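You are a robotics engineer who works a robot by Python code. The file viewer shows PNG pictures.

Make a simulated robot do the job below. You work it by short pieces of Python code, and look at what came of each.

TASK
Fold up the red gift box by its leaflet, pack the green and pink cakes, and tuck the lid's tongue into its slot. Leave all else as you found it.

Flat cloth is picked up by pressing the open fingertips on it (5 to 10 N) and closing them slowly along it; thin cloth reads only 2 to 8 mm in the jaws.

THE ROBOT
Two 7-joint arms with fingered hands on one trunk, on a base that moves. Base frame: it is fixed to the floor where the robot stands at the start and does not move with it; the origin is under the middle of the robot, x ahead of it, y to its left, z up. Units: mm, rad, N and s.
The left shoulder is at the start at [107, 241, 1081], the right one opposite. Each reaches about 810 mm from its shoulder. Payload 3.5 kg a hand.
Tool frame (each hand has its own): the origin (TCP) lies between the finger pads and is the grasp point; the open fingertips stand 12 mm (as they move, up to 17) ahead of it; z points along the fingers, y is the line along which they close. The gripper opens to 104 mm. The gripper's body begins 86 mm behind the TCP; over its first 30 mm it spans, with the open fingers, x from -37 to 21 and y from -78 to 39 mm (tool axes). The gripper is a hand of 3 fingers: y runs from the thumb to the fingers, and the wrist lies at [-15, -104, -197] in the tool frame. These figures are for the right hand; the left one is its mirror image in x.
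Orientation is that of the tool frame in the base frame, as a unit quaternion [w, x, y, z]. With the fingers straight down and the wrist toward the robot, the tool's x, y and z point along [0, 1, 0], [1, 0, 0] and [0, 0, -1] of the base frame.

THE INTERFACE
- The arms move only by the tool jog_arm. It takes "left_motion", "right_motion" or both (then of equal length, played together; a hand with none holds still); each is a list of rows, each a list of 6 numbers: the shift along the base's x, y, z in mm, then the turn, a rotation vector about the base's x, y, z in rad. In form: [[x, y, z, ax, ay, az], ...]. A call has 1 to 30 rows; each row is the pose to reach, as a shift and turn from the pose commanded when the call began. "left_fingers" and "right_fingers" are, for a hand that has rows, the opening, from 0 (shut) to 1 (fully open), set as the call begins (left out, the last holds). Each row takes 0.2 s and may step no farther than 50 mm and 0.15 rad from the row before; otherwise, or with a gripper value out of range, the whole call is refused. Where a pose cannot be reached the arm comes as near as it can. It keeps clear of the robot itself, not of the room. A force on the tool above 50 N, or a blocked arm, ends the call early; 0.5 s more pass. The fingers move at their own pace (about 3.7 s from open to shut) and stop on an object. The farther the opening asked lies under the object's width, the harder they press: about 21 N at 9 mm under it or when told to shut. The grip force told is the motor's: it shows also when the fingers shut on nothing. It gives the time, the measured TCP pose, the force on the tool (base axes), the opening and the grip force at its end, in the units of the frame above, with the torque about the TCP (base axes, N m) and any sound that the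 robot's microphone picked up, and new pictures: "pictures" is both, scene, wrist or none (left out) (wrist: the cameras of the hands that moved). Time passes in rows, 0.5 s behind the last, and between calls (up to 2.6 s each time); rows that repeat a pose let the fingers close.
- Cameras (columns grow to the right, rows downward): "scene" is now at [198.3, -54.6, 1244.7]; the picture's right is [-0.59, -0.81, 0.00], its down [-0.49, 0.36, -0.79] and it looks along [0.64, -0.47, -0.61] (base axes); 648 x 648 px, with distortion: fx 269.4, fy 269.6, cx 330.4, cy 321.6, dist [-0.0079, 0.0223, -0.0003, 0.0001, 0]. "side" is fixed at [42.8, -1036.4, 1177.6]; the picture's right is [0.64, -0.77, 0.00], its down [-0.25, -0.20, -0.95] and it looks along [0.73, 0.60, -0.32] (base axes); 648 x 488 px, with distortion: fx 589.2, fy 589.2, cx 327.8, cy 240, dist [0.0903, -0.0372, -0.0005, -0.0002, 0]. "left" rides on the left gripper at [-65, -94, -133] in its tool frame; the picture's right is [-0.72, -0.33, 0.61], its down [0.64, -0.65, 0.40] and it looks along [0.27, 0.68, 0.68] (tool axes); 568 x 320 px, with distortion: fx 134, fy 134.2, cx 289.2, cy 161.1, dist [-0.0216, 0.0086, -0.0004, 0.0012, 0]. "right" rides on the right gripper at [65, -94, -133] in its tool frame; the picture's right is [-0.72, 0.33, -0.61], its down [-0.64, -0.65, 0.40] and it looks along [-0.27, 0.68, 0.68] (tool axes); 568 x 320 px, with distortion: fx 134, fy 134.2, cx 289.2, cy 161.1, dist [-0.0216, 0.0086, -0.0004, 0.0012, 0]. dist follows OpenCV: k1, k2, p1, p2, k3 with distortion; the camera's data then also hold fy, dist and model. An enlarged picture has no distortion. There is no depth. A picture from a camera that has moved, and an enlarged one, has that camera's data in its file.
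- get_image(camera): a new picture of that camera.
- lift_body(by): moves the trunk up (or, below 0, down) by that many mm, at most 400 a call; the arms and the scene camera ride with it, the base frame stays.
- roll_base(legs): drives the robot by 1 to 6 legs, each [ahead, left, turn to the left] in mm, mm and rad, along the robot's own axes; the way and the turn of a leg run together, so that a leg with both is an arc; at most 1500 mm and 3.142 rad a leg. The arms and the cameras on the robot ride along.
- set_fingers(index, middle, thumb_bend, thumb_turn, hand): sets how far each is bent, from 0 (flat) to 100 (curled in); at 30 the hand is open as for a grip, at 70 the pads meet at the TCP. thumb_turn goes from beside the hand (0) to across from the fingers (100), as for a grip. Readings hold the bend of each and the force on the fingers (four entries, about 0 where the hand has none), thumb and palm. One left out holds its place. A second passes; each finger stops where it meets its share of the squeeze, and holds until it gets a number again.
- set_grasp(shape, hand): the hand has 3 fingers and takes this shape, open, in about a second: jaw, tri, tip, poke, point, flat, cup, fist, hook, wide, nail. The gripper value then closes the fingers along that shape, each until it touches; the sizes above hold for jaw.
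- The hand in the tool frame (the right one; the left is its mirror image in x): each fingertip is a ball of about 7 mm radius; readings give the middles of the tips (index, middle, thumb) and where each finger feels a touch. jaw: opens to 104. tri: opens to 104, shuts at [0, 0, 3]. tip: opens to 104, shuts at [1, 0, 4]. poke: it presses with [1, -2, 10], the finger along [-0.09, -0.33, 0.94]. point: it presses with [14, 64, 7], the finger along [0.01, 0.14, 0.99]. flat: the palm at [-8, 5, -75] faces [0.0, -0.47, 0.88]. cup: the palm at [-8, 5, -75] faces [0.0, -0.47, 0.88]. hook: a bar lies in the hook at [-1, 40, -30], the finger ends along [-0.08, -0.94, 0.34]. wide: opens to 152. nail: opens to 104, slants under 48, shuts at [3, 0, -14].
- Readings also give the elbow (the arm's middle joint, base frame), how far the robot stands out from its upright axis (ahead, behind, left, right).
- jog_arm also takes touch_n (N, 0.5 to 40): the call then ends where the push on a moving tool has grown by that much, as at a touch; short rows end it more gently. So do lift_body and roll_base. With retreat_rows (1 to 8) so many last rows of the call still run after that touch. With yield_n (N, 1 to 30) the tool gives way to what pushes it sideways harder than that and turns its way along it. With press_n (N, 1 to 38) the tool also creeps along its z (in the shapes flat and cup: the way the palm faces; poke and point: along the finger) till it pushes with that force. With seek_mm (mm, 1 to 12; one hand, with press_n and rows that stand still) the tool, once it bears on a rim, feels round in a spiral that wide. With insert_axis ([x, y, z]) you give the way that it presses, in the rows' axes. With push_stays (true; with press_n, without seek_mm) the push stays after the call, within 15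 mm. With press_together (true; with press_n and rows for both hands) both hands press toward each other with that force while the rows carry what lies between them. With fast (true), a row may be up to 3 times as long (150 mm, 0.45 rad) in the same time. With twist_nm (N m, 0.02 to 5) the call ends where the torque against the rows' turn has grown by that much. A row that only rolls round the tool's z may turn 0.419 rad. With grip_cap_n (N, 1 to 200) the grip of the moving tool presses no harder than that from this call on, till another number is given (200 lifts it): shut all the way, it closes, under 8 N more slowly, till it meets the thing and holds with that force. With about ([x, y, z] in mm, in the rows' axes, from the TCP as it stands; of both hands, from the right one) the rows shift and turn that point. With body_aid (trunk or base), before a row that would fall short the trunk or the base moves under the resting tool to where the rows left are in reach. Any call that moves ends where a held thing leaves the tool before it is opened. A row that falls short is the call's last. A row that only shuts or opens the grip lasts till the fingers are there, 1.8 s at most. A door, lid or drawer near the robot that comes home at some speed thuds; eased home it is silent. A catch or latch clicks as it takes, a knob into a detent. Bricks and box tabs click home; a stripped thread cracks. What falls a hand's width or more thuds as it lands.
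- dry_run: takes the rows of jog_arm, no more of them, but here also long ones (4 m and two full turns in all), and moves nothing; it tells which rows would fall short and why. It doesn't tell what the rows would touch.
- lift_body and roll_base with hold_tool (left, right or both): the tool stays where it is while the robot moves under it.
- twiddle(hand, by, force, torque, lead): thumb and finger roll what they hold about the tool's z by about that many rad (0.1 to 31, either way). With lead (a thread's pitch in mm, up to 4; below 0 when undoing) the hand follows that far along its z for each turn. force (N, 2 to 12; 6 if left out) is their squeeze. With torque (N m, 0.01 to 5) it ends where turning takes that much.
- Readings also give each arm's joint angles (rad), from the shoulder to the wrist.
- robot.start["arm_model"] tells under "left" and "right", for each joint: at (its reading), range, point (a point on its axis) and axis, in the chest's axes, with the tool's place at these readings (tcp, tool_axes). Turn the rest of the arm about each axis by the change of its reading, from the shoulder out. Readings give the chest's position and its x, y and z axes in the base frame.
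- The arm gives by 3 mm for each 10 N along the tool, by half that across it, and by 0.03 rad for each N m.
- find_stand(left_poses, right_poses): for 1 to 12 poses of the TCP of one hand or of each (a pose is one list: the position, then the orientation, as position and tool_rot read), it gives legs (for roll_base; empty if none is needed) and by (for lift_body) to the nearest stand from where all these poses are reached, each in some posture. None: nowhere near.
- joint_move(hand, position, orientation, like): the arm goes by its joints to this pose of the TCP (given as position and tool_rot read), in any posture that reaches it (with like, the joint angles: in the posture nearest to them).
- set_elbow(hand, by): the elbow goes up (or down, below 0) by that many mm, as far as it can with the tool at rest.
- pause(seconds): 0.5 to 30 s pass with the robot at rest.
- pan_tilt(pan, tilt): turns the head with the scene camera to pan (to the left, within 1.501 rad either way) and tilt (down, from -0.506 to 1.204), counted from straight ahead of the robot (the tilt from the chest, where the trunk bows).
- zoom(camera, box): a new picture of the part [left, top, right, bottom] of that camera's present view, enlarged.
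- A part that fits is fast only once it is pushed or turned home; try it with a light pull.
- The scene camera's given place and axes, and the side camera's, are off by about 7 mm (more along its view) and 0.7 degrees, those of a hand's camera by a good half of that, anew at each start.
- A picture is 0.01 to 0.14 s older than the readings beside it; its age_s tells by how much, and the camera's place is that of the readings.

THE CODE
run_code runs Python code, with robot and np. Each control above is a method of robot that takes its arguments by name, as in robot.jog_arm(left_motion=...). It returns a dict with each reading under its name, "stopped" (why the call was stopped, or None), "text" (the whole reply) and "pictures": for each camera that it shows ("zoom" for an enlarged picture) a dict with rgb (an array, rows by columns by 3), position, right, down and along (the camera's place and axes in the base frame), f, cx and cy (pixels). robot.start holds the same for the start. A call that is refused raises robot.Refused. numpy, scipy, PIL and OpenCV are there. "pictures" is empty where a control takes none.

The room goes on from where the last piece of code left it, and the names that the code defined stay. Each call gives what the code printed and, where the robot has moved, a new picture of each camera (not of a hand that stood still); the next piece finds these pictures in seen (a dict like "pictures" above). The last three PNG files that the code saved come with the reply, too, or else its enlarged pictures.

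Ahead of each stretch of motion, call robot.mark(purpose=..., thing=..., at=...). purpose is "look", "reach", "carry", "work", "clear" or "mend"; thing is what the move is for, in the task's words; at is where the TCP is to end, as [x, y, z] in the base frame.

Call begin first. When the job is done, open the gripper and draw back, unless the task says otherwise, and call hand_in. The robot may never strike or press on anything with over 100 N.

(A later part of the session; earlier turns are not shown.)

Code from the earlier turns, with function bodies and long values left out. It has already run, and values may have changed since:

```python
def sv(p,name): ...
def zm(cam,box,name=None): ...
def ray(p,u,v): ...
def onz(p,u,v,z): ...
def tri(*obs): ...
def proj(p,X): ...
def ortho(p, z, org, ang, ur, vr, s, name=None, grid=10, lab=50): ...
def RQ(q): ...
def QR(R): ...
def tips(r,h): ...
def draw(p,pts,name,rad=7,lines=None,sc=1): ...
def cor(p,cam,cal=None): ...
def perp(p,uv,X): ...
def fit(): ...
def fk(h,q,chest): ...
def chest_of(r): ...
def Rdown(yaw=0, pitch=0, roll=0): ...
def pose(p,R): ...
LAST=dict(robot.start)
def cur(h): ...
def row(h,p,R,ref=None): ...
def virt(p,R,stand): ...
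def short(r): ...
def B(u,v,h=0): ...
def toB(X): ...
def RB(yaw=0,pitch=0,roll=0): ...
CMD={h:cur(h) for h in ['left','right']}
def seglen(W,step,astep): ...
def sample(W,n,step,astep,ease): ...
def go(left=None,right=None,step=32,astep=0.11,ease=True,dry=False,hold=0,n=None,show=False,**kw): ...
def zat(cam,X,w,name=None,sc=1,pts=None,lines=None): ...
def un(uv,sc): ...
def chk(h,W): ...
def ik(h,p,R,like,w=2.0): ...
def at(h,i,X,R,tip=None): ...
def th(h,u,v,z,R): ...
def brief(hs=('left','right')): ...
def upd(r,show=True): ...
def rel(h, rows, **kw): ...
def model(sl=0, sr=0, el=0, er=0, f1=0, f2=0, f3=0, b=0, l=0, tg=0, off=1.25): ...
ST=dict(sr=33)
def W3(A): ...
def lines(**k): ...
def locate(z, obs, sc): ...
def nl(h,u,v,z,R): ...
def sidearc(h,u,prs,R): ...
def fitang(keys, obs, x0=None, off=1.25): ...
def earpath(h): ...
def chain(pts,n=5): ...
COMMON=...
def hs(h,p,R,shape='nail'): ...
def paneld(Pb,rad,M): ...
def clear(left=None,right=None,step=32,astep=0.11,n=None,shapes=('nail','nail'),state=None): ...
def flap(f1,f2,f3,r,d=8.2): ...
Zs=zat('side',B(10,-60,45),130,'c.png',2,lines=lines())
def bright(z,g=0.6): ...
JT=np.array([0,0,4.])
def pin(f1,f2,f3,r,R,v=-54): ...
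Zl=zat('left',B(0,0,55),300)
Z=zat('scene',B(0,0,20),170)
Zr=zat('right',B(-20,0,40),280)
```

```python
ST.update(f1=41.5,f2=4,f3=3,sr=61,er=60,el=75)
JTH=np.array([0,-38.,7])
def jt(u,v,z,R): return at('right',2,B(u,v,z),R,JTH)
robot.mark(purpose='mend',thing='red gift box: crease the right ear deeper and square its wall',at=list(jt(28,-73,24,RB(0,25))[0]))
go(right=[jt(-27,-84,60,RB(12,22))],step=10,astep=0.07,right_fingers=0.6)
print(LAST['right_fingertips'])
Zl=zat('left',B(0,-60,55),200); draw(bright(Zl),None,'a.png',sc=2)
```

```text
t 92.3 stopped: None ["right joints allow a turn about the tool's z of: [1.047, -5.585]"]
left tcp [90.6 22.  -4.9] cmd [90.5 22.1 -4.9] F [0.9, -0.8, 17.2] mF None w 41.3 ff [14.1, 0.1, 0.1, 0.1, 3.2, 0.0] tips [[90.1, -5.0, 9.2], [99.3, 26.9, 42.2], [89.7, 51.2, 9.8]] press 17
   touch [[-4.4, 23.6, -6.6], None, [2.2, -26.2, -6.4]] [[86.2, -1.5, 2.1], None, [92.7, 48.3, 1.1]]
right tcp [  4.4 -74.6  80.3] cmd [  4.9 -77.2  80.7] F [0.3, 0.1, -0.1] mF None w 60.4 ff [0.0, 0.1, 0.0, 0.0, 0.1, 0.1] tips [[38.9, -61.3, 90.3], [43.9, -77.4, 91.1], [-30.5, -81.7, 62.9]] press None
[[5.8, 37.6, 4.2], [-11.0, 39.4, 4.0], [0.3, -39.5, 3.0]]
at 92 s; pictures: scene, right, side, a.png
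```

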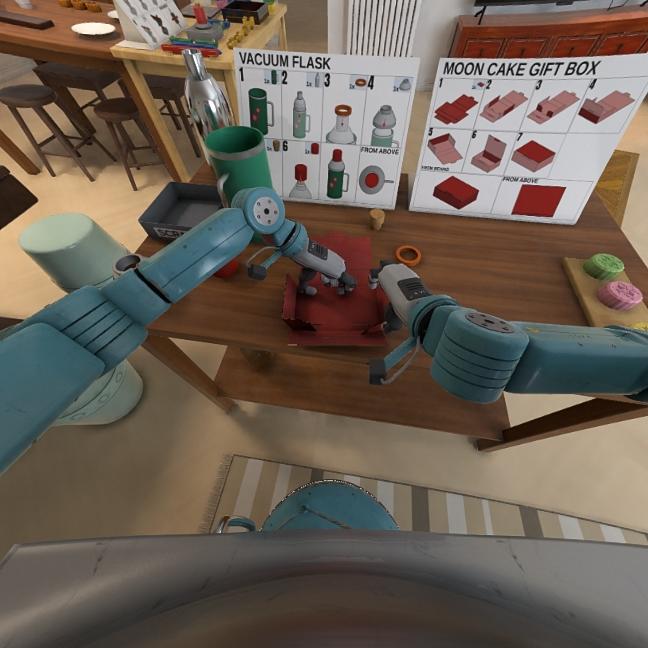

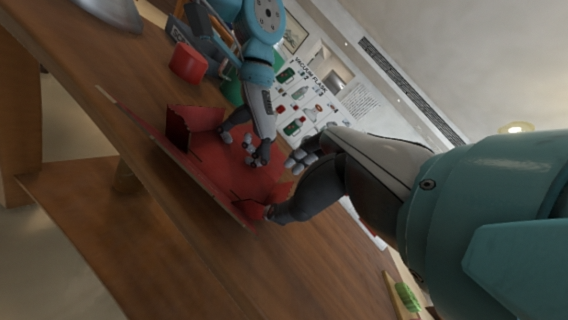

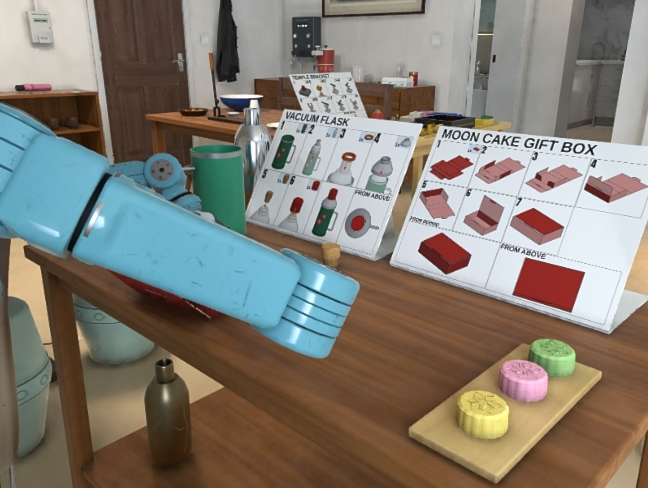

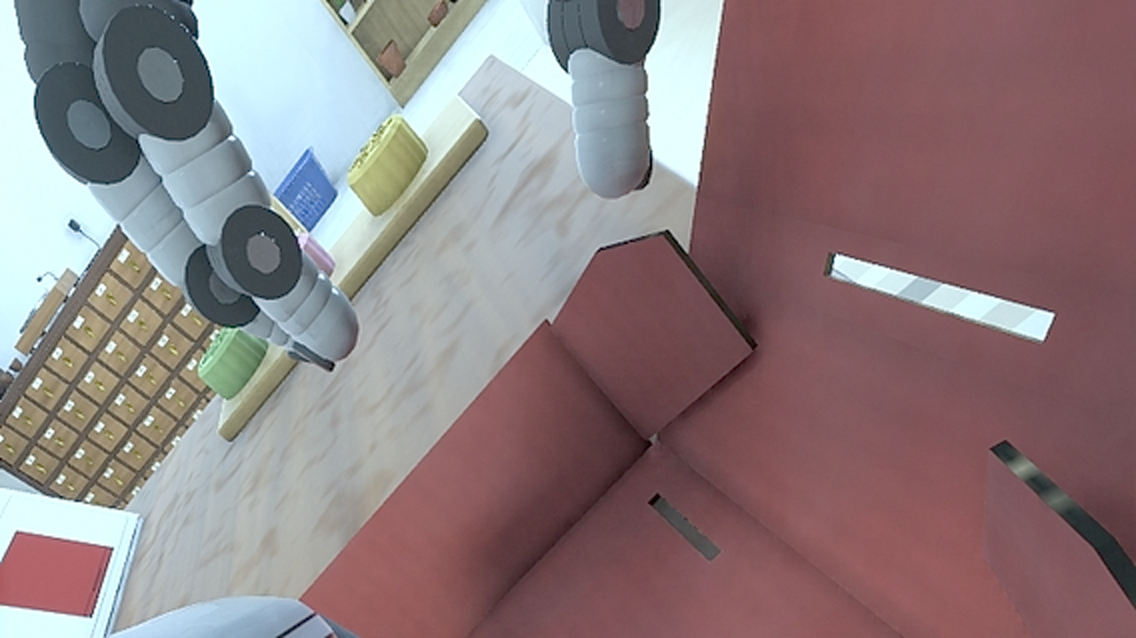

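```python
JTH=np.array([0.3,-39.5,3.0]); CMD['right']=cur('right')
Rj=RB(0,25)
W=[jt(-28,-82,41,RB(12,24)),jt(-22,-72,37,RB(10,25)),jt(-8.5,-62,33,RB(6,25)),jt(10,-62,31,RB(2,25)),jt(27,-73,28,Rj)]
W2=[jt(18,-68,40,Rj),jt(12,-72,67,Rj),jt(20,-115,64,Rj),jt(25,-125,48,Rj),jt(25,-120,33,Rj),jt(25,-91,33,Rj)]
chk('right',W+W2)
go(right=W,step=8)
Z1=zat('left',B(0,-60,35),200); draw(bright(Z1),None,'a.png',sc=2,lines=lines(er=150,sr=65))
go(right=W2,step=11)
Z2=zat('left',B(0,-60,35),200); draw(bright(Z2),None,'b.png',sc=2,lines=lines(er=76,sr=92))
go(right=[jt(22,-108,38,Rj),jt(10,-108,70,RB(4,28))],step=12)
Zl=zat('left',B(0,-60,35),200); draw(bright(Zl),None,'c.png',sc=2,lines=lines(er=76,sr=76))
```

```text
every row is in reach
t 95.1 stopped: None ["right joints allow a turn about the tool's z of: [1.222, -5.236]"]
left tcp [90.6 22.3 -5. ] cmd [90.5 22.1 -4.9] F [-0.4, 0.0, 16.4] mF None w 41.8 ff [12.1, 0.0, 0.1, 0.0, 4.9, 0.1] tips [[90.1, -4.7, 9.0], [99.2, 27.0, 42.1], [88.1, 51.0, 9.7]] press 17
   touch [[-5.7, 24.8, -7.1], None, [0.6, -25.4, -6.9]] [[84.8, -2.4, 2.4], None, [91.2, 47.8, 1.6]]
right tcp [ 60.5 -74.4  47.2] cmd [ 61.5 -73.3  47.4] F [0.5, 0.7, -0.1] mF None w 62.6 ff [0.0, 0.0, 0.0, 0.1, 0.4, 0.0] tips [[96.4, -68.5, 59.3], [97.9, -85.3, 60.3], [26.3, -73.6, 26.7]] press None
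   touch [None, None, [-5.1, -42.6, 10.7]] [None, None, [26.5, -79.6, 19.5]]
t 98.5 stopped: None ["right joints allow a turn about the tool's z of: [1.222, -5.236]"]
left tcp [90.6 22.2 -4.7] cmd [90.5 22.1 -4.9] F [-0.3, 0.5, 17.8] mF None w 41.6 ff [11.8, 0.0, 0.1, 0.0, 5.4, 0.0] tips [[90.2, -4.8, 9.3], [99.3, 26.8, 42.4], [89.1, 51.1, 10.7]] press 17
   touch [[-4.8, 24.4, -5.6], None, [2.2, -24.3, -7.4]] [[85.8, -2.1, 1.1], None, [92.7, 46.6, 2.5]]
right tcp [ 59.  -92.4  52.7] cmd [ 59.5 -91.3  52.4] F [-0.2, -1.9, 0.7] mF None w 61.8 ff [0.0, 0.0, 0.0, 0.1, 1.4, 0.0] tips [[94.8, -86.5, 64.8], [96.4, -103.3, 65.8], [25.3, -93.5, 33.7]] press None
   touch [None, None, [6.7, -47.4, -13.8]] [None, None, [10.2, -85.8, 45.1]]
t 100.0 stopped: None ["right joints allow a turn about the tool's z of: [1.222, -5.585]"]
left tcp [90.7 22.2 -4.9] cmd [90.5 22.1 -4.9] F [0.2, -0.5, 17.1] mF None w 42.4 ff [13.7, 0.0, 0.1, 0.0, 3.2, 0.1] tips [[90.2, -4.8, 9.2], [99.3, 27.0, 42.2], [88.5, 51.7, 9.9]] press 17
   touch [[-5.2, 25.8, -5.8], None, [1.5, -24.2, -7.2]] [[85.4, -3.5, 1.2], None, [92.2, 46.5, 2.0]]
right tcp [  42.6 -106.1   89.9] cmd [  43.4 -106.    91.2] F [0.1, 0.7, -0.8] mF None w 61.5 ff [0.0, 0.0, 0.0, 0.0, 0.0, 0.0] tips [[77.2, -97.9, 103.8], [79.9, -114.6, 104.9], [9.5, -108.7, 69.0]] press None
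at 100 s; pictures: scene, right, side, a.png, b.png, c.png
```

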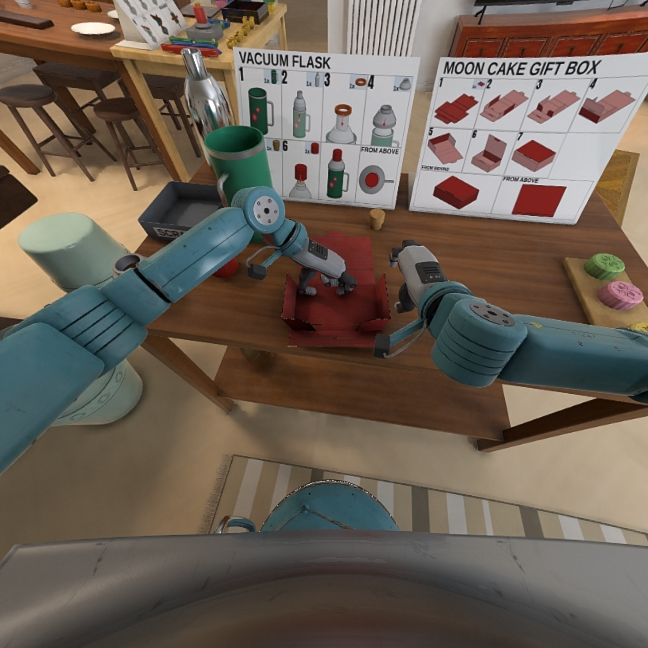

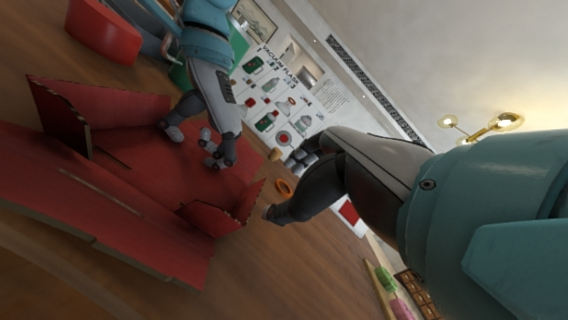

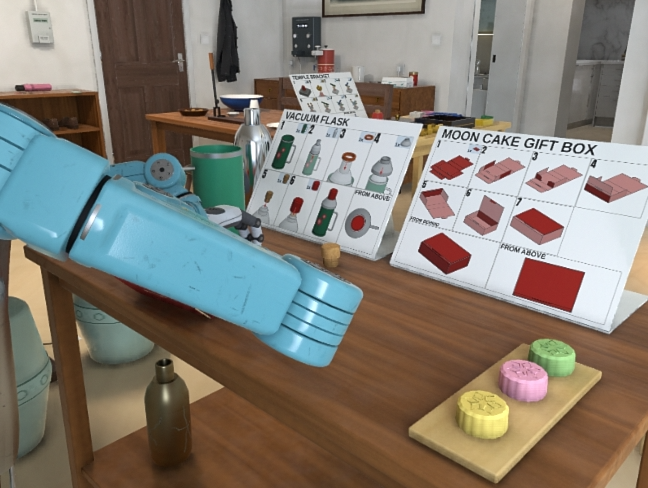

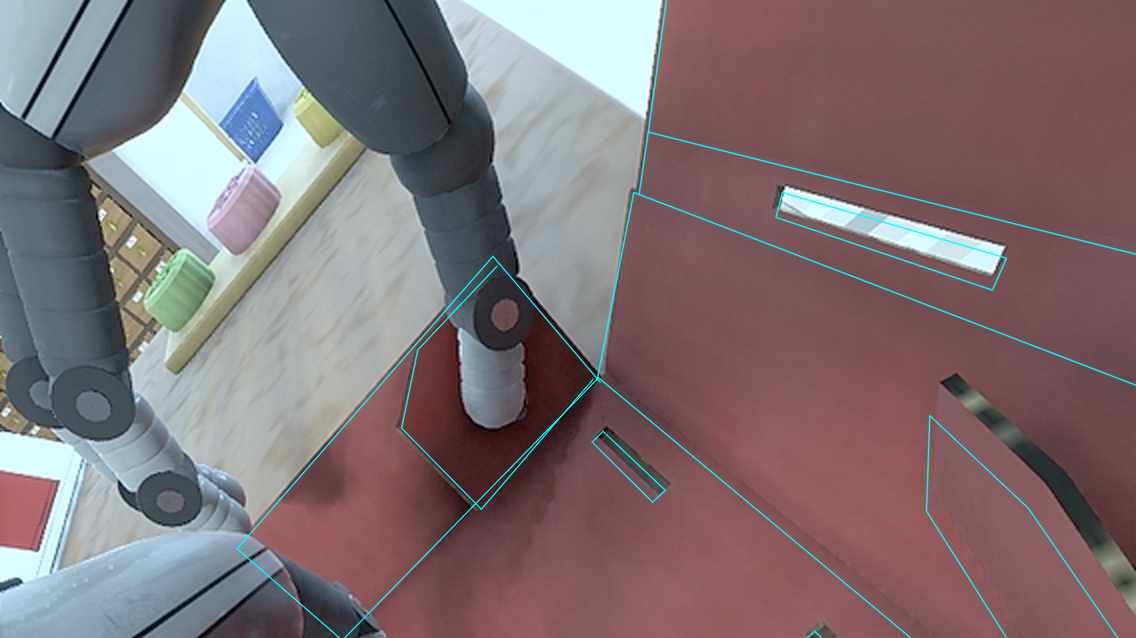

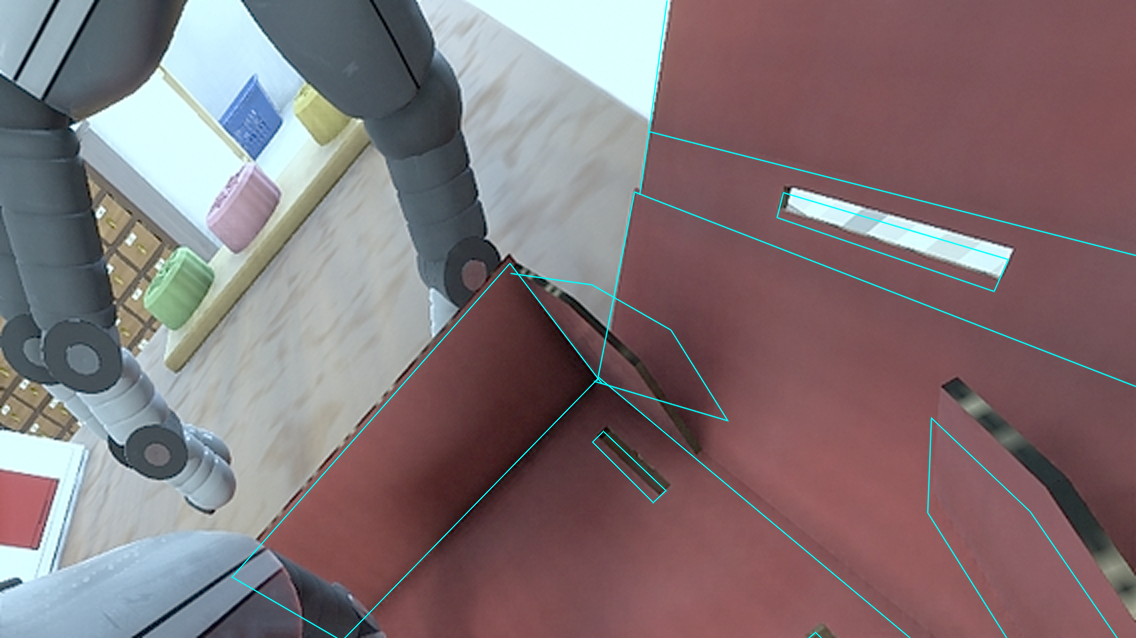

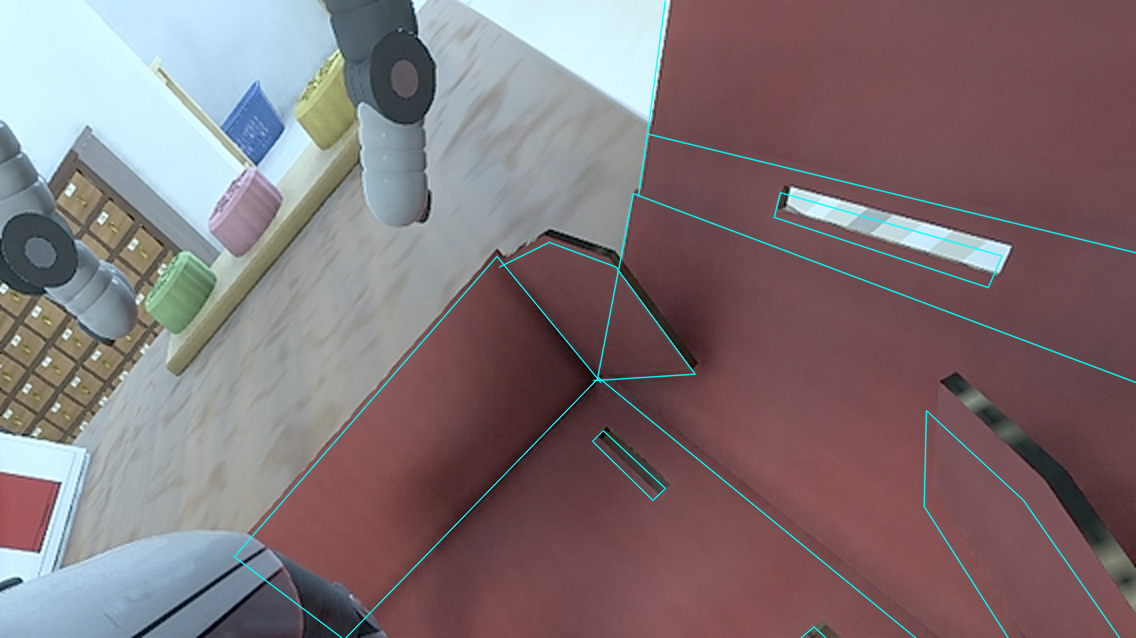

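```python
ST.update(sr=76,er=75)
Z=zat('scene',B(0,0,20),170); draw(bright(Z,.7),None,'b.png',sc=1.5,lines=lines())
def jawm(w):
    y=w/2+7.5
    return np.array(COMMON+chain([(0,-y,3,8),(0,-(0.62*y+14),-19,10),(1,-(0.3*y+27),-47,12),(3,-42,-90,17)])+chain([(6,y,4,7.5),(6,y+3+(59-y)*0.13,-13,8),(7,y+1+(59-y)*0.5,-37,9),(10,28,-76,11)])+chain([(-11,y,4,7.5),(-11,y+6+(59-y)*0.13,-12,8),(-12,y+7+(59-y)*0.5,-35,9),(-15,30,-76,11)]))
Rp=RB(0,30)
W=[pin(41.5,4,3,50,RB(3,30),-106),pin(41.5,4,3,44,Rp,-80),pin(41.5,4,3,33,Rp,-54)]
clear(right=W,step=15,shapes=('nail',jawm(36))); go(right=W,step=15,dry=True)
```

```text
0 hands 78  | right [  35. -106.   90.] [('sideR', 24), ('earR', 29)]
 1 hands 81  | right [  23. -106.   90.] [('sideR', 23), ('earR', 25)]
 2 hands 87  | right [   8. -106.   88.] [('sideR', 24), ('earR', 26)]
 3 hands 96  | right [  -8. -106.   87.] [('inner', 31), ('sideR', 32)]
 4 hands 107  | right [ -26. -106.   86.] [('inner', 21), ('top', 29)]
 5 hands 121  | right [ -45. -106.   84.] [('inner', 17), ('top', 34)]
 6 hands 135  | right [ -64. -106.   83.] [('inner', 20), ('top', 45)]
 7 hands 145  | right [ -78. -103.   81.] [('inner', 20), ('top', 43)]
 8 hands 134  | right [-76. -87.  78.] [('inner', 16), ('top', 39)]
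 9 hands 124  | right [-73. -73.  75.] [('inner', 16), ('top', 35)]
10 hands 117  | right [-70. -62.  71.] [('inner', 15), ('top', 31)]
11 hands 111  | right [-68. -54.  69.] [('inner', 15), ('top', 29)]
12 rows right hand would fall short: row 4, 5, 6, 7, 8, 9, 10, 11, 12 (row 4: joint 4 at its end (1 is at the shoulder); short by 15.0 mm and 0.0 rad; the last pose is in reach with the trunk moved by 100.0 mm
at 100 s; pictures: scene, side, b.png
```

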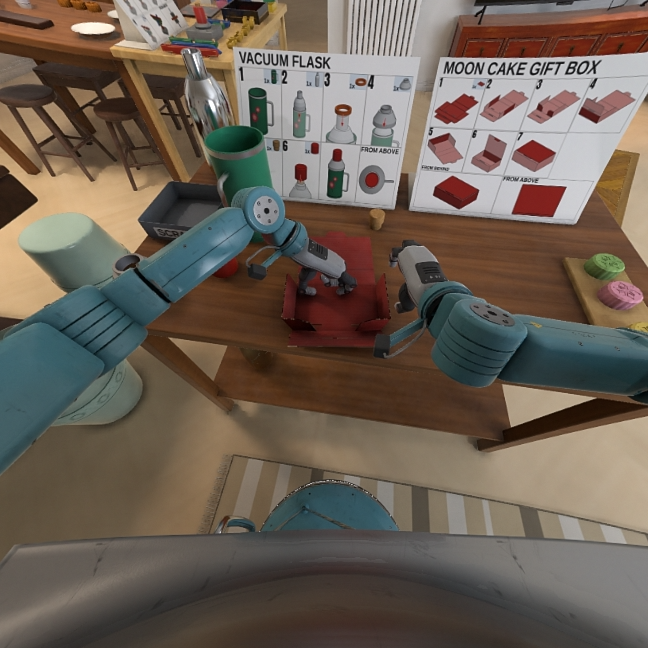

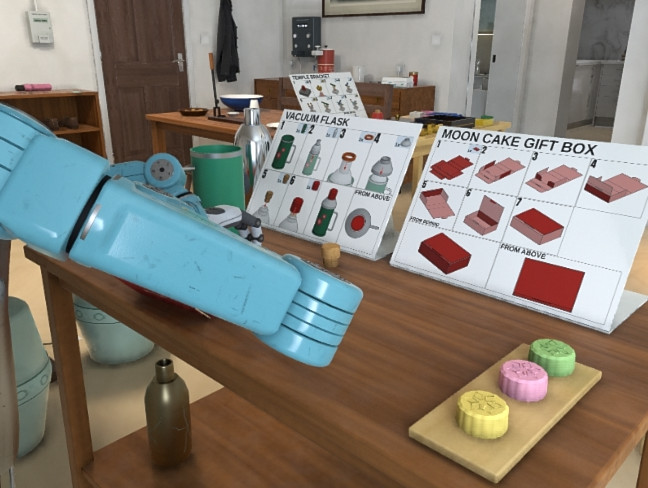

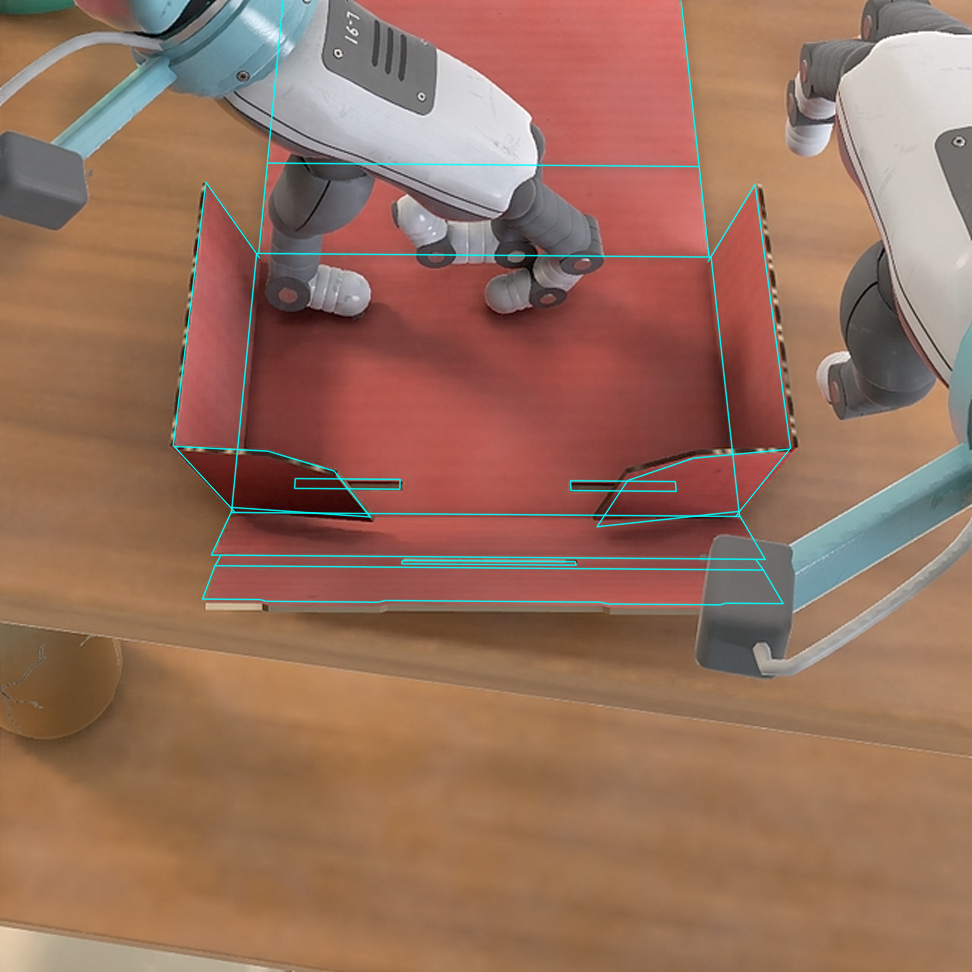

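```python
ST.update(f1=41,f2=3,f3=2.5)
for VP,pt in((-42,8),(-42,12),(-38,12)):
    Rp=RB(0,pt)
    W=[(B(-25,-62,102),RB(0,pt+4)),(B(-66,VP,97),Rp),pin(41,3,2.5,44,Rp,VP),pin(41,3,2.5,32,Rp,VP)]
    A5=[pin(52,8,5,32,RB(0,pt),VP),pin(66,9,5,32,RB(0,6),VP),pin(78,12,7,32,RB(0,-2),VP),pin(82,25,12,32,RB(0,-12),VP),pin(84,45,12,32,RB(0,-20),VP),pin(86,60,12,32,RB(0,-22),VP)]
    print(VP,pt); chk('right',W+A5)
VP,pt=-42,8; Rp=RB(0,pt)
W=[(B(-25,-62,102),RB(0,pt+4)),(B(-66,VP,97),Rp),pin(41,3,2.5,44,Rp,VP),pin(41,3,2.5,32,Rp,VP)]
A5=[pin(52,8,5,32,RB(0,pt),VP),pin(66,9,5,32,RB(0,6),VP),pin(78,12,7,32,RB(0,-2),VP),pin(82,25,12,32,RB(0,-12),VP),pin(84,45,12,32,RB(0,-20),VP),pin(86,60,12,32,RB(0,-22),VP)]
clear(right=W,step=15,shapes=('nail',jawm(36))); clear(right=W+A5,step=25,shapes=('nail',jawm(5)))
```

```text
-42 8
every row is in reach
-42 12
right hand would fall short: row 3 (row 3: the arm would meet the robot's body; short by 7.0 mm and 0.0 rad; another posture of the arm reaches the last pose
-38 12
right hand would fall short: row 3 (row 3: the arm would meet the robot's body; short by 9.0 mm and 0.0 rad; another posture of the arm reaches the last pose
 0 hands 74  | right [  36. -101.   92.] [('sideR', 25), ('earR', 30)]
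 1 hands 72  | right [ 26. -95.  94.] [('sideR', 28), ('earR', 29)]
 2 hands 72  | right [ 13. -87.  96.] [('earR', 29), ('sideR', 33)]
 3 hands 72  | right [ -1. -77.  98.] [('earR', 33), ('inner', 38)]
 4 hands 76  | right [-17. -67. 101.] [('inner', 29), ('top', 42)]
 5 hands 83  | right [-33. -58. 101.] [('inner', 18), ('earR', 43)]
 6 hands 93  | right [-49. -50.  99.] [('inner', 10), ('earR', 43)]
 7 hands 103  | right [-65. -43.  97.] [('inner', 14), ('earR', 47)]
 8 hands 105  | right [-71. -42.  84.] [('inner', 13), ('top', 35)]
 9 hands 103  | right [-73. -42.  74.] [('inner', 12), ('top', 25)]
10 hands 96  | right [-67. -42.  67.] [('inner', 10), ('top', 18)]
 0 hands 76  | right [ 32. -99.  93.] [('sideR', 33), ('earR', 41)]
 1 hands 77  | right [ 17. -89.  95.] [('sideR', 36), ('earR', 36)]
 2 hands 81  | right [ -0. -78.  98.] [('earR', 35), ('sideR', 43)]
 3 hands 88  | right [-21. -65. 101.] [('inner', 40), ('earR', 41)]
 4 hands 100  | right [-45. -52. 100.] [('inner', 21), ('earR', 45)]
 5 hands 111  | right [-68. -42.  92.] [('inner', 7), ('top', 43)]
 6 hands 103  | right [-67. -42.  67.] [('inner', -3), ('top', 19)]
 7 hands 86  | right [-43. -42.  84.] [('inner', 12), ('earR', 31)]
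 8 hands 67  | right [-19. -42.  92.] [('earR', 32), ('inner', 35)]
 9 hands 51  | right [ -2. -42.  94.] [('earR', 35), ('inner', 49)]
10 hands 39  | right [ 10. -42.  91.] [('earR', 37), ('sideR', 52)]
11 hands 27  | right [ 20. -42.  86.] [('earR', 36), ('sideR', 48)]
12 hands 19  | right [ 29. -42.  80.] [('earR', 37), ('sideR', 44)]
13 hands 14  | right [ 38. -42.  70.] [('earR', 38), ('sideR', 40)]
at 100 s; pictures: scene, side
```

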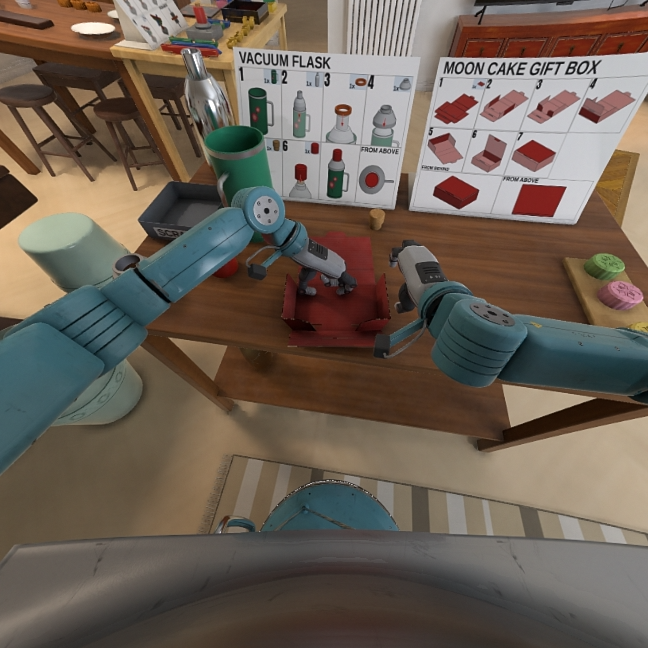

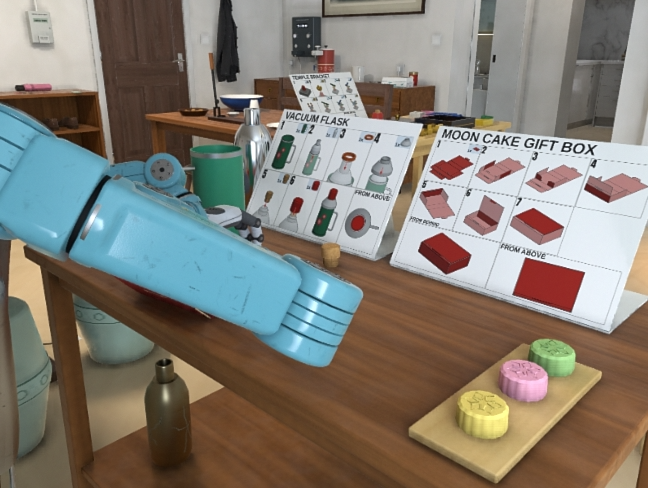

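```python
CMD['right']=cur('right')
robot.mark(purpose='reach',thing='red gift box: pinch the front flap',at=list(W[-1][0]))
go(right=W,step=14,right_fingers=0.3)
Z0=zat('right',B(-60,-42,65),160); draw(bright(Z0),None,'a.png',sc=2,lines=lines())
go(right=[CMD['right']],n=2,right_fingers=0.0,grip_cap_n=8)
Zr=zat('right',B(-60,-42,65),160); draw(bright(Zr),None,'b.png',sc=2)
Zl=zat('left',B(-50,-42,60),200); draw(bright(Zl),None,'c.png',sc=2)
```

```text
t 102.9 stopped: None ["right joints allow a turn about the tool's z of: [0.873, -1.571]"]
left tcp [90.7 22.4 -5.1] cmd [90.5 22.1 -4.9] F [0.0, 0.7, 17.3] mF None w 42.6 ff [12.1, 0.0, 0.0, 0.1, 5.1, 0.1] tips [[90.2, -4.6, 8.9], [99.4, 27.1, 42.0], [88.4, 51.7, 9.7]] press 17
   touch [[-5.2, 25.1, -7.1], None, [0.3, -23.7, -6.9]] [[85.4, -2.6, 2.3], None, [91.1, 46.2, 1.5]]
right tcp [-65.1 -41.7  68. ] cmd [-66.8 -42.   67.3] F [0.0, 0.2, 0.2] mF None w 32.1 ff [0.1, 0.0, 0.1, 0.1, 0.0, 0.0] tips [[-43.3, -35.7, 66.6], [-41.4, -52.8, 66.6], [-87.3, -41.7, 62.2]] press None
t 105.1 stopped: None ["right joints allow a turn about the tool's z of: [0.873, -1.571]"]
left tcp [90.6 22.4 -4.8] cmd [90.5 22.1 -4.9] F [0.0, 1.1, 18.3] mF [0.74, -0.15, 16.98] w 41.4 ff [12.4, 0.0, 0.0, 0.0, 5.3, 0.1] tips [[90.1, -4.6, 9.2], [99.4, 27.1, 42.3], [88.3, 51.7, 10.0]] press 17
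   touch [[-4.9, 24.1, -6.2], None, [0.0, -24.8, -6.7]] [[85.7, -1.6, 1.7], None, [90.6, 47.3, 1.6]]
right tcp [-64.6 -41.6  68. ] cmd [-66.8 -42.   67.3] F [1.8, -0.2, 0.2] mF [0.42, 0.18, 0.2] w 3.5 ff [4.8, 2.7, 0.1, 0.0, 6.2, 0.0] tips [[-59.3, -34.8, 64.9], [-58.2, -52.8, 64.7], [-75.7, -41.9, 64.2]] press None
   touch [[6.3, 1.4, 5.9], [-14.1, 3.1, 9.6], [1.2, -8.1, -4.5]] [[-62.4, -35.3, 62.4], [-60.2, -55.7, 58.9], [-73.3, -40.4, 71.3]]
at 105 s; pictures: scene, right, side, a.png, b.png, c.png
```

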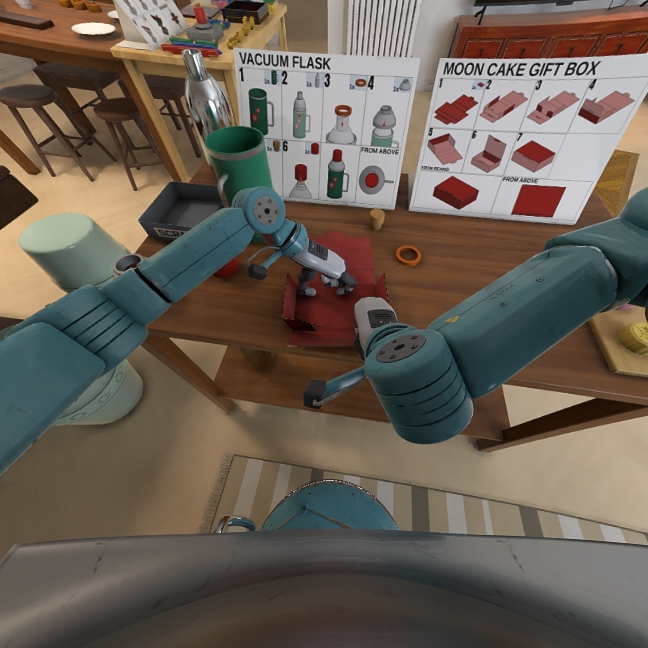

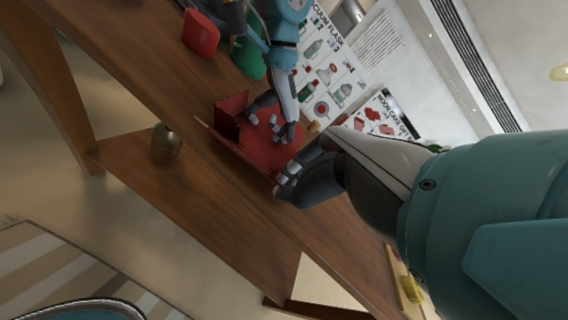

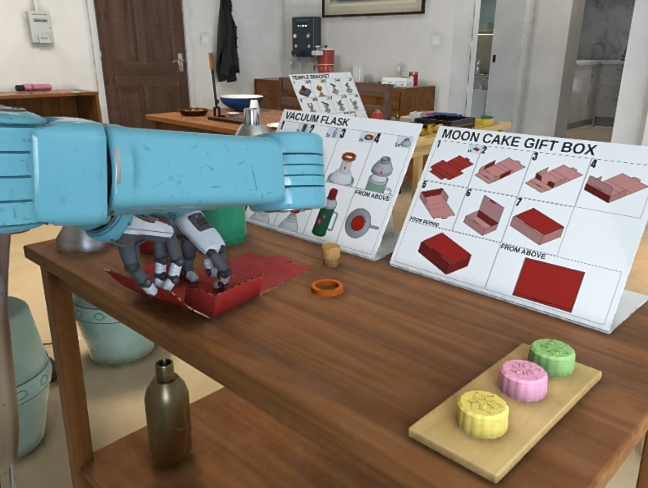

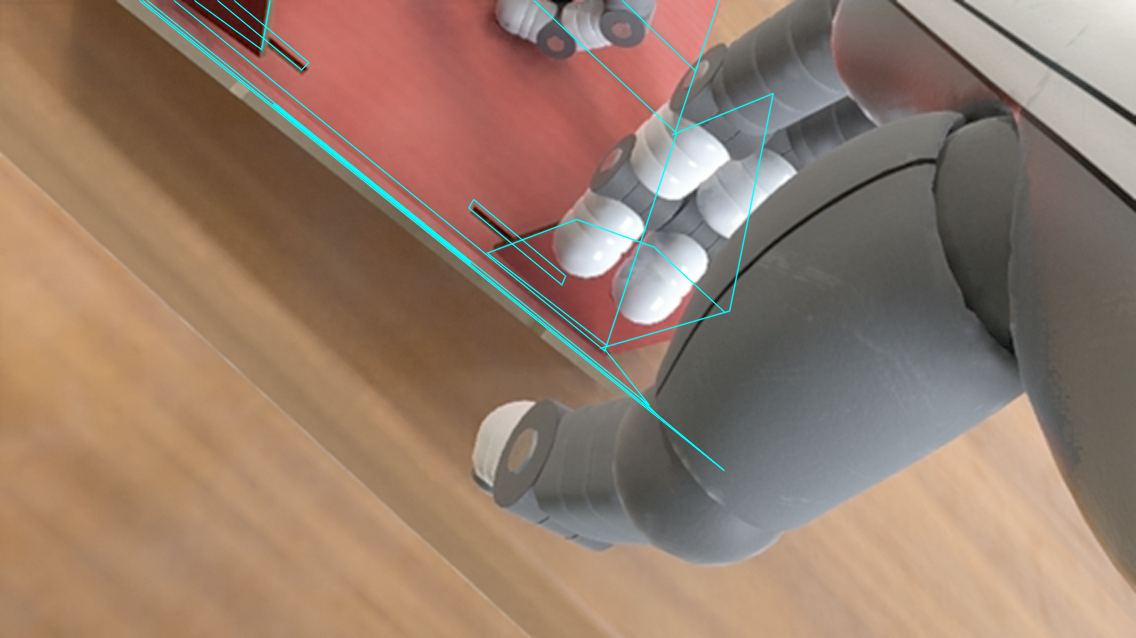

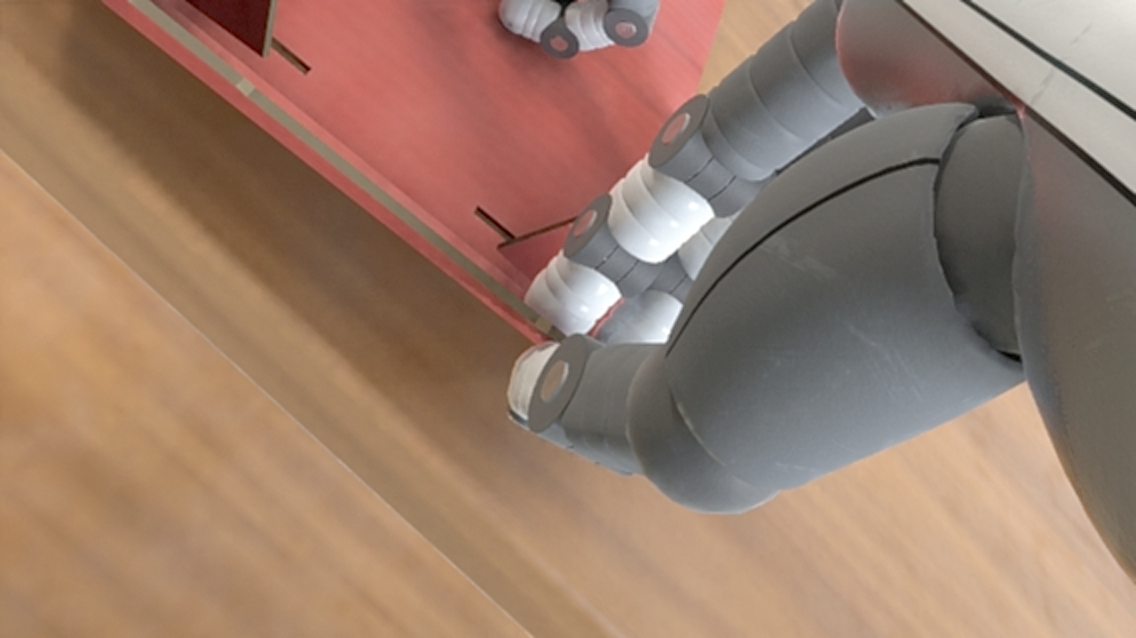

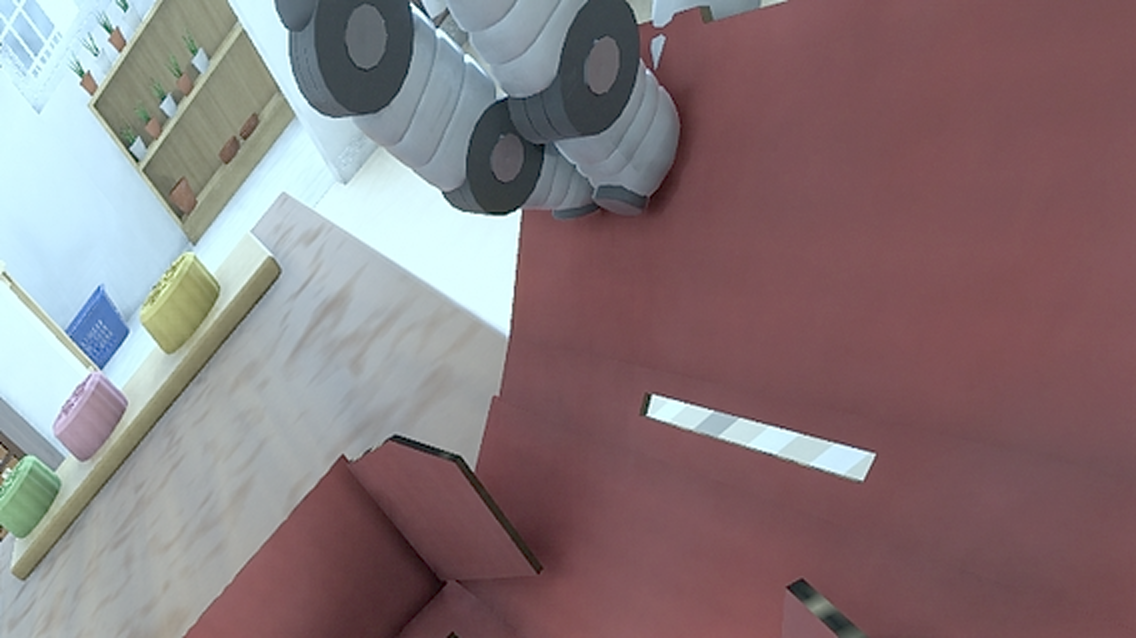

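```python
print(LAST['right_joint angles'],LAST['right_elbow'])
def views(c=(0,0,35),ov=True,**k):
    global Z,Zl,Zs
    L=[W3(a) for a in model(**{**ST,**k},off=0).values()] if ov else None
    Z=zat('scene',B(c[0]+10,0,25),150); draw(bright(Z,.7),None,'a.png',sc=1.5,lines=L)
    Zl=zat('left',B(*c),300); draw(bright(Zl),None,'b.png',sc=2,lines=L)
    Zs=zat('side',B(c[0]+10,-30,45),140); draw(bright(Zs,.7),None,'c.png',sc=2,lines=L)
go(right=A5[:4],step=7,dry=True)
robot.mark(purpose='work',thing='red gift box: roll the front flap over the ears',at=list(A5[-1][0]))
go(right=A5[:4],step=7,touch_n=9)
print(LAST['right_joint angles'],LAST['right_elbow'])
ST.update(f1=82,f2=25,f3=12,el=85,er=85); views()
```

```text
[1.691, 0.34, -1.801, 2.449, 0.6, -1.899, 2.051] [535.2, -564.0, 1039.5]
13 rows every row is in reach
t 109.2 stopped: None ["right joints allow a turn about the tool's z of: [2.269, -3.84]"]
left tcp [91.  22.3 -4.9] cmd [90.5 22.1 -4.9] F [1.5, -1.1, 16.6] mF None w 42.0 ff [11.1, 0.1, 0.1, 0.1, 6.1, 0.1] tips [[90.5, -4.8, 9.1], [99.7, 26.8, 42.2], [88.7, 51.6, 10.0]] press 17
   touch [[-5.0, 24.9, -8.3], None, [0.6, -24.9, -6.5]] [[85.9, -2.5, 3.6], None, [91.6, 47.3, 1.3]]
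right tcp [ 13.7 -41.9  94. ] cmd [ 13.1 -42.   90.7] F [-0.5, 0.6, 0.9] mF None w 3.5 ff [3.4, 1.0, 0.1, 0.1, 5.3, 0.0] tips [[15.6, -37.2, 91.1], [17.6, -53.4, 90.7], [3.0, -41.7, 94.6]] press None
   touch [[5.0, -2.1, 3.3], [-10.4, -1.8, 2.3], [0.3, -3.6, 2.2]] [[11.0, -36.9, 91.2], [11.5, -52.3, 92.1], [9.7, -41.6, 92.6]]
[1.796, 0.449, -1.599, 2.007, 1.101, -1.543, 1.578] [530.9, -595.0, 1075.1]
at 109 s; pictures: scene, right, side, a.png, b.png, c.png
```

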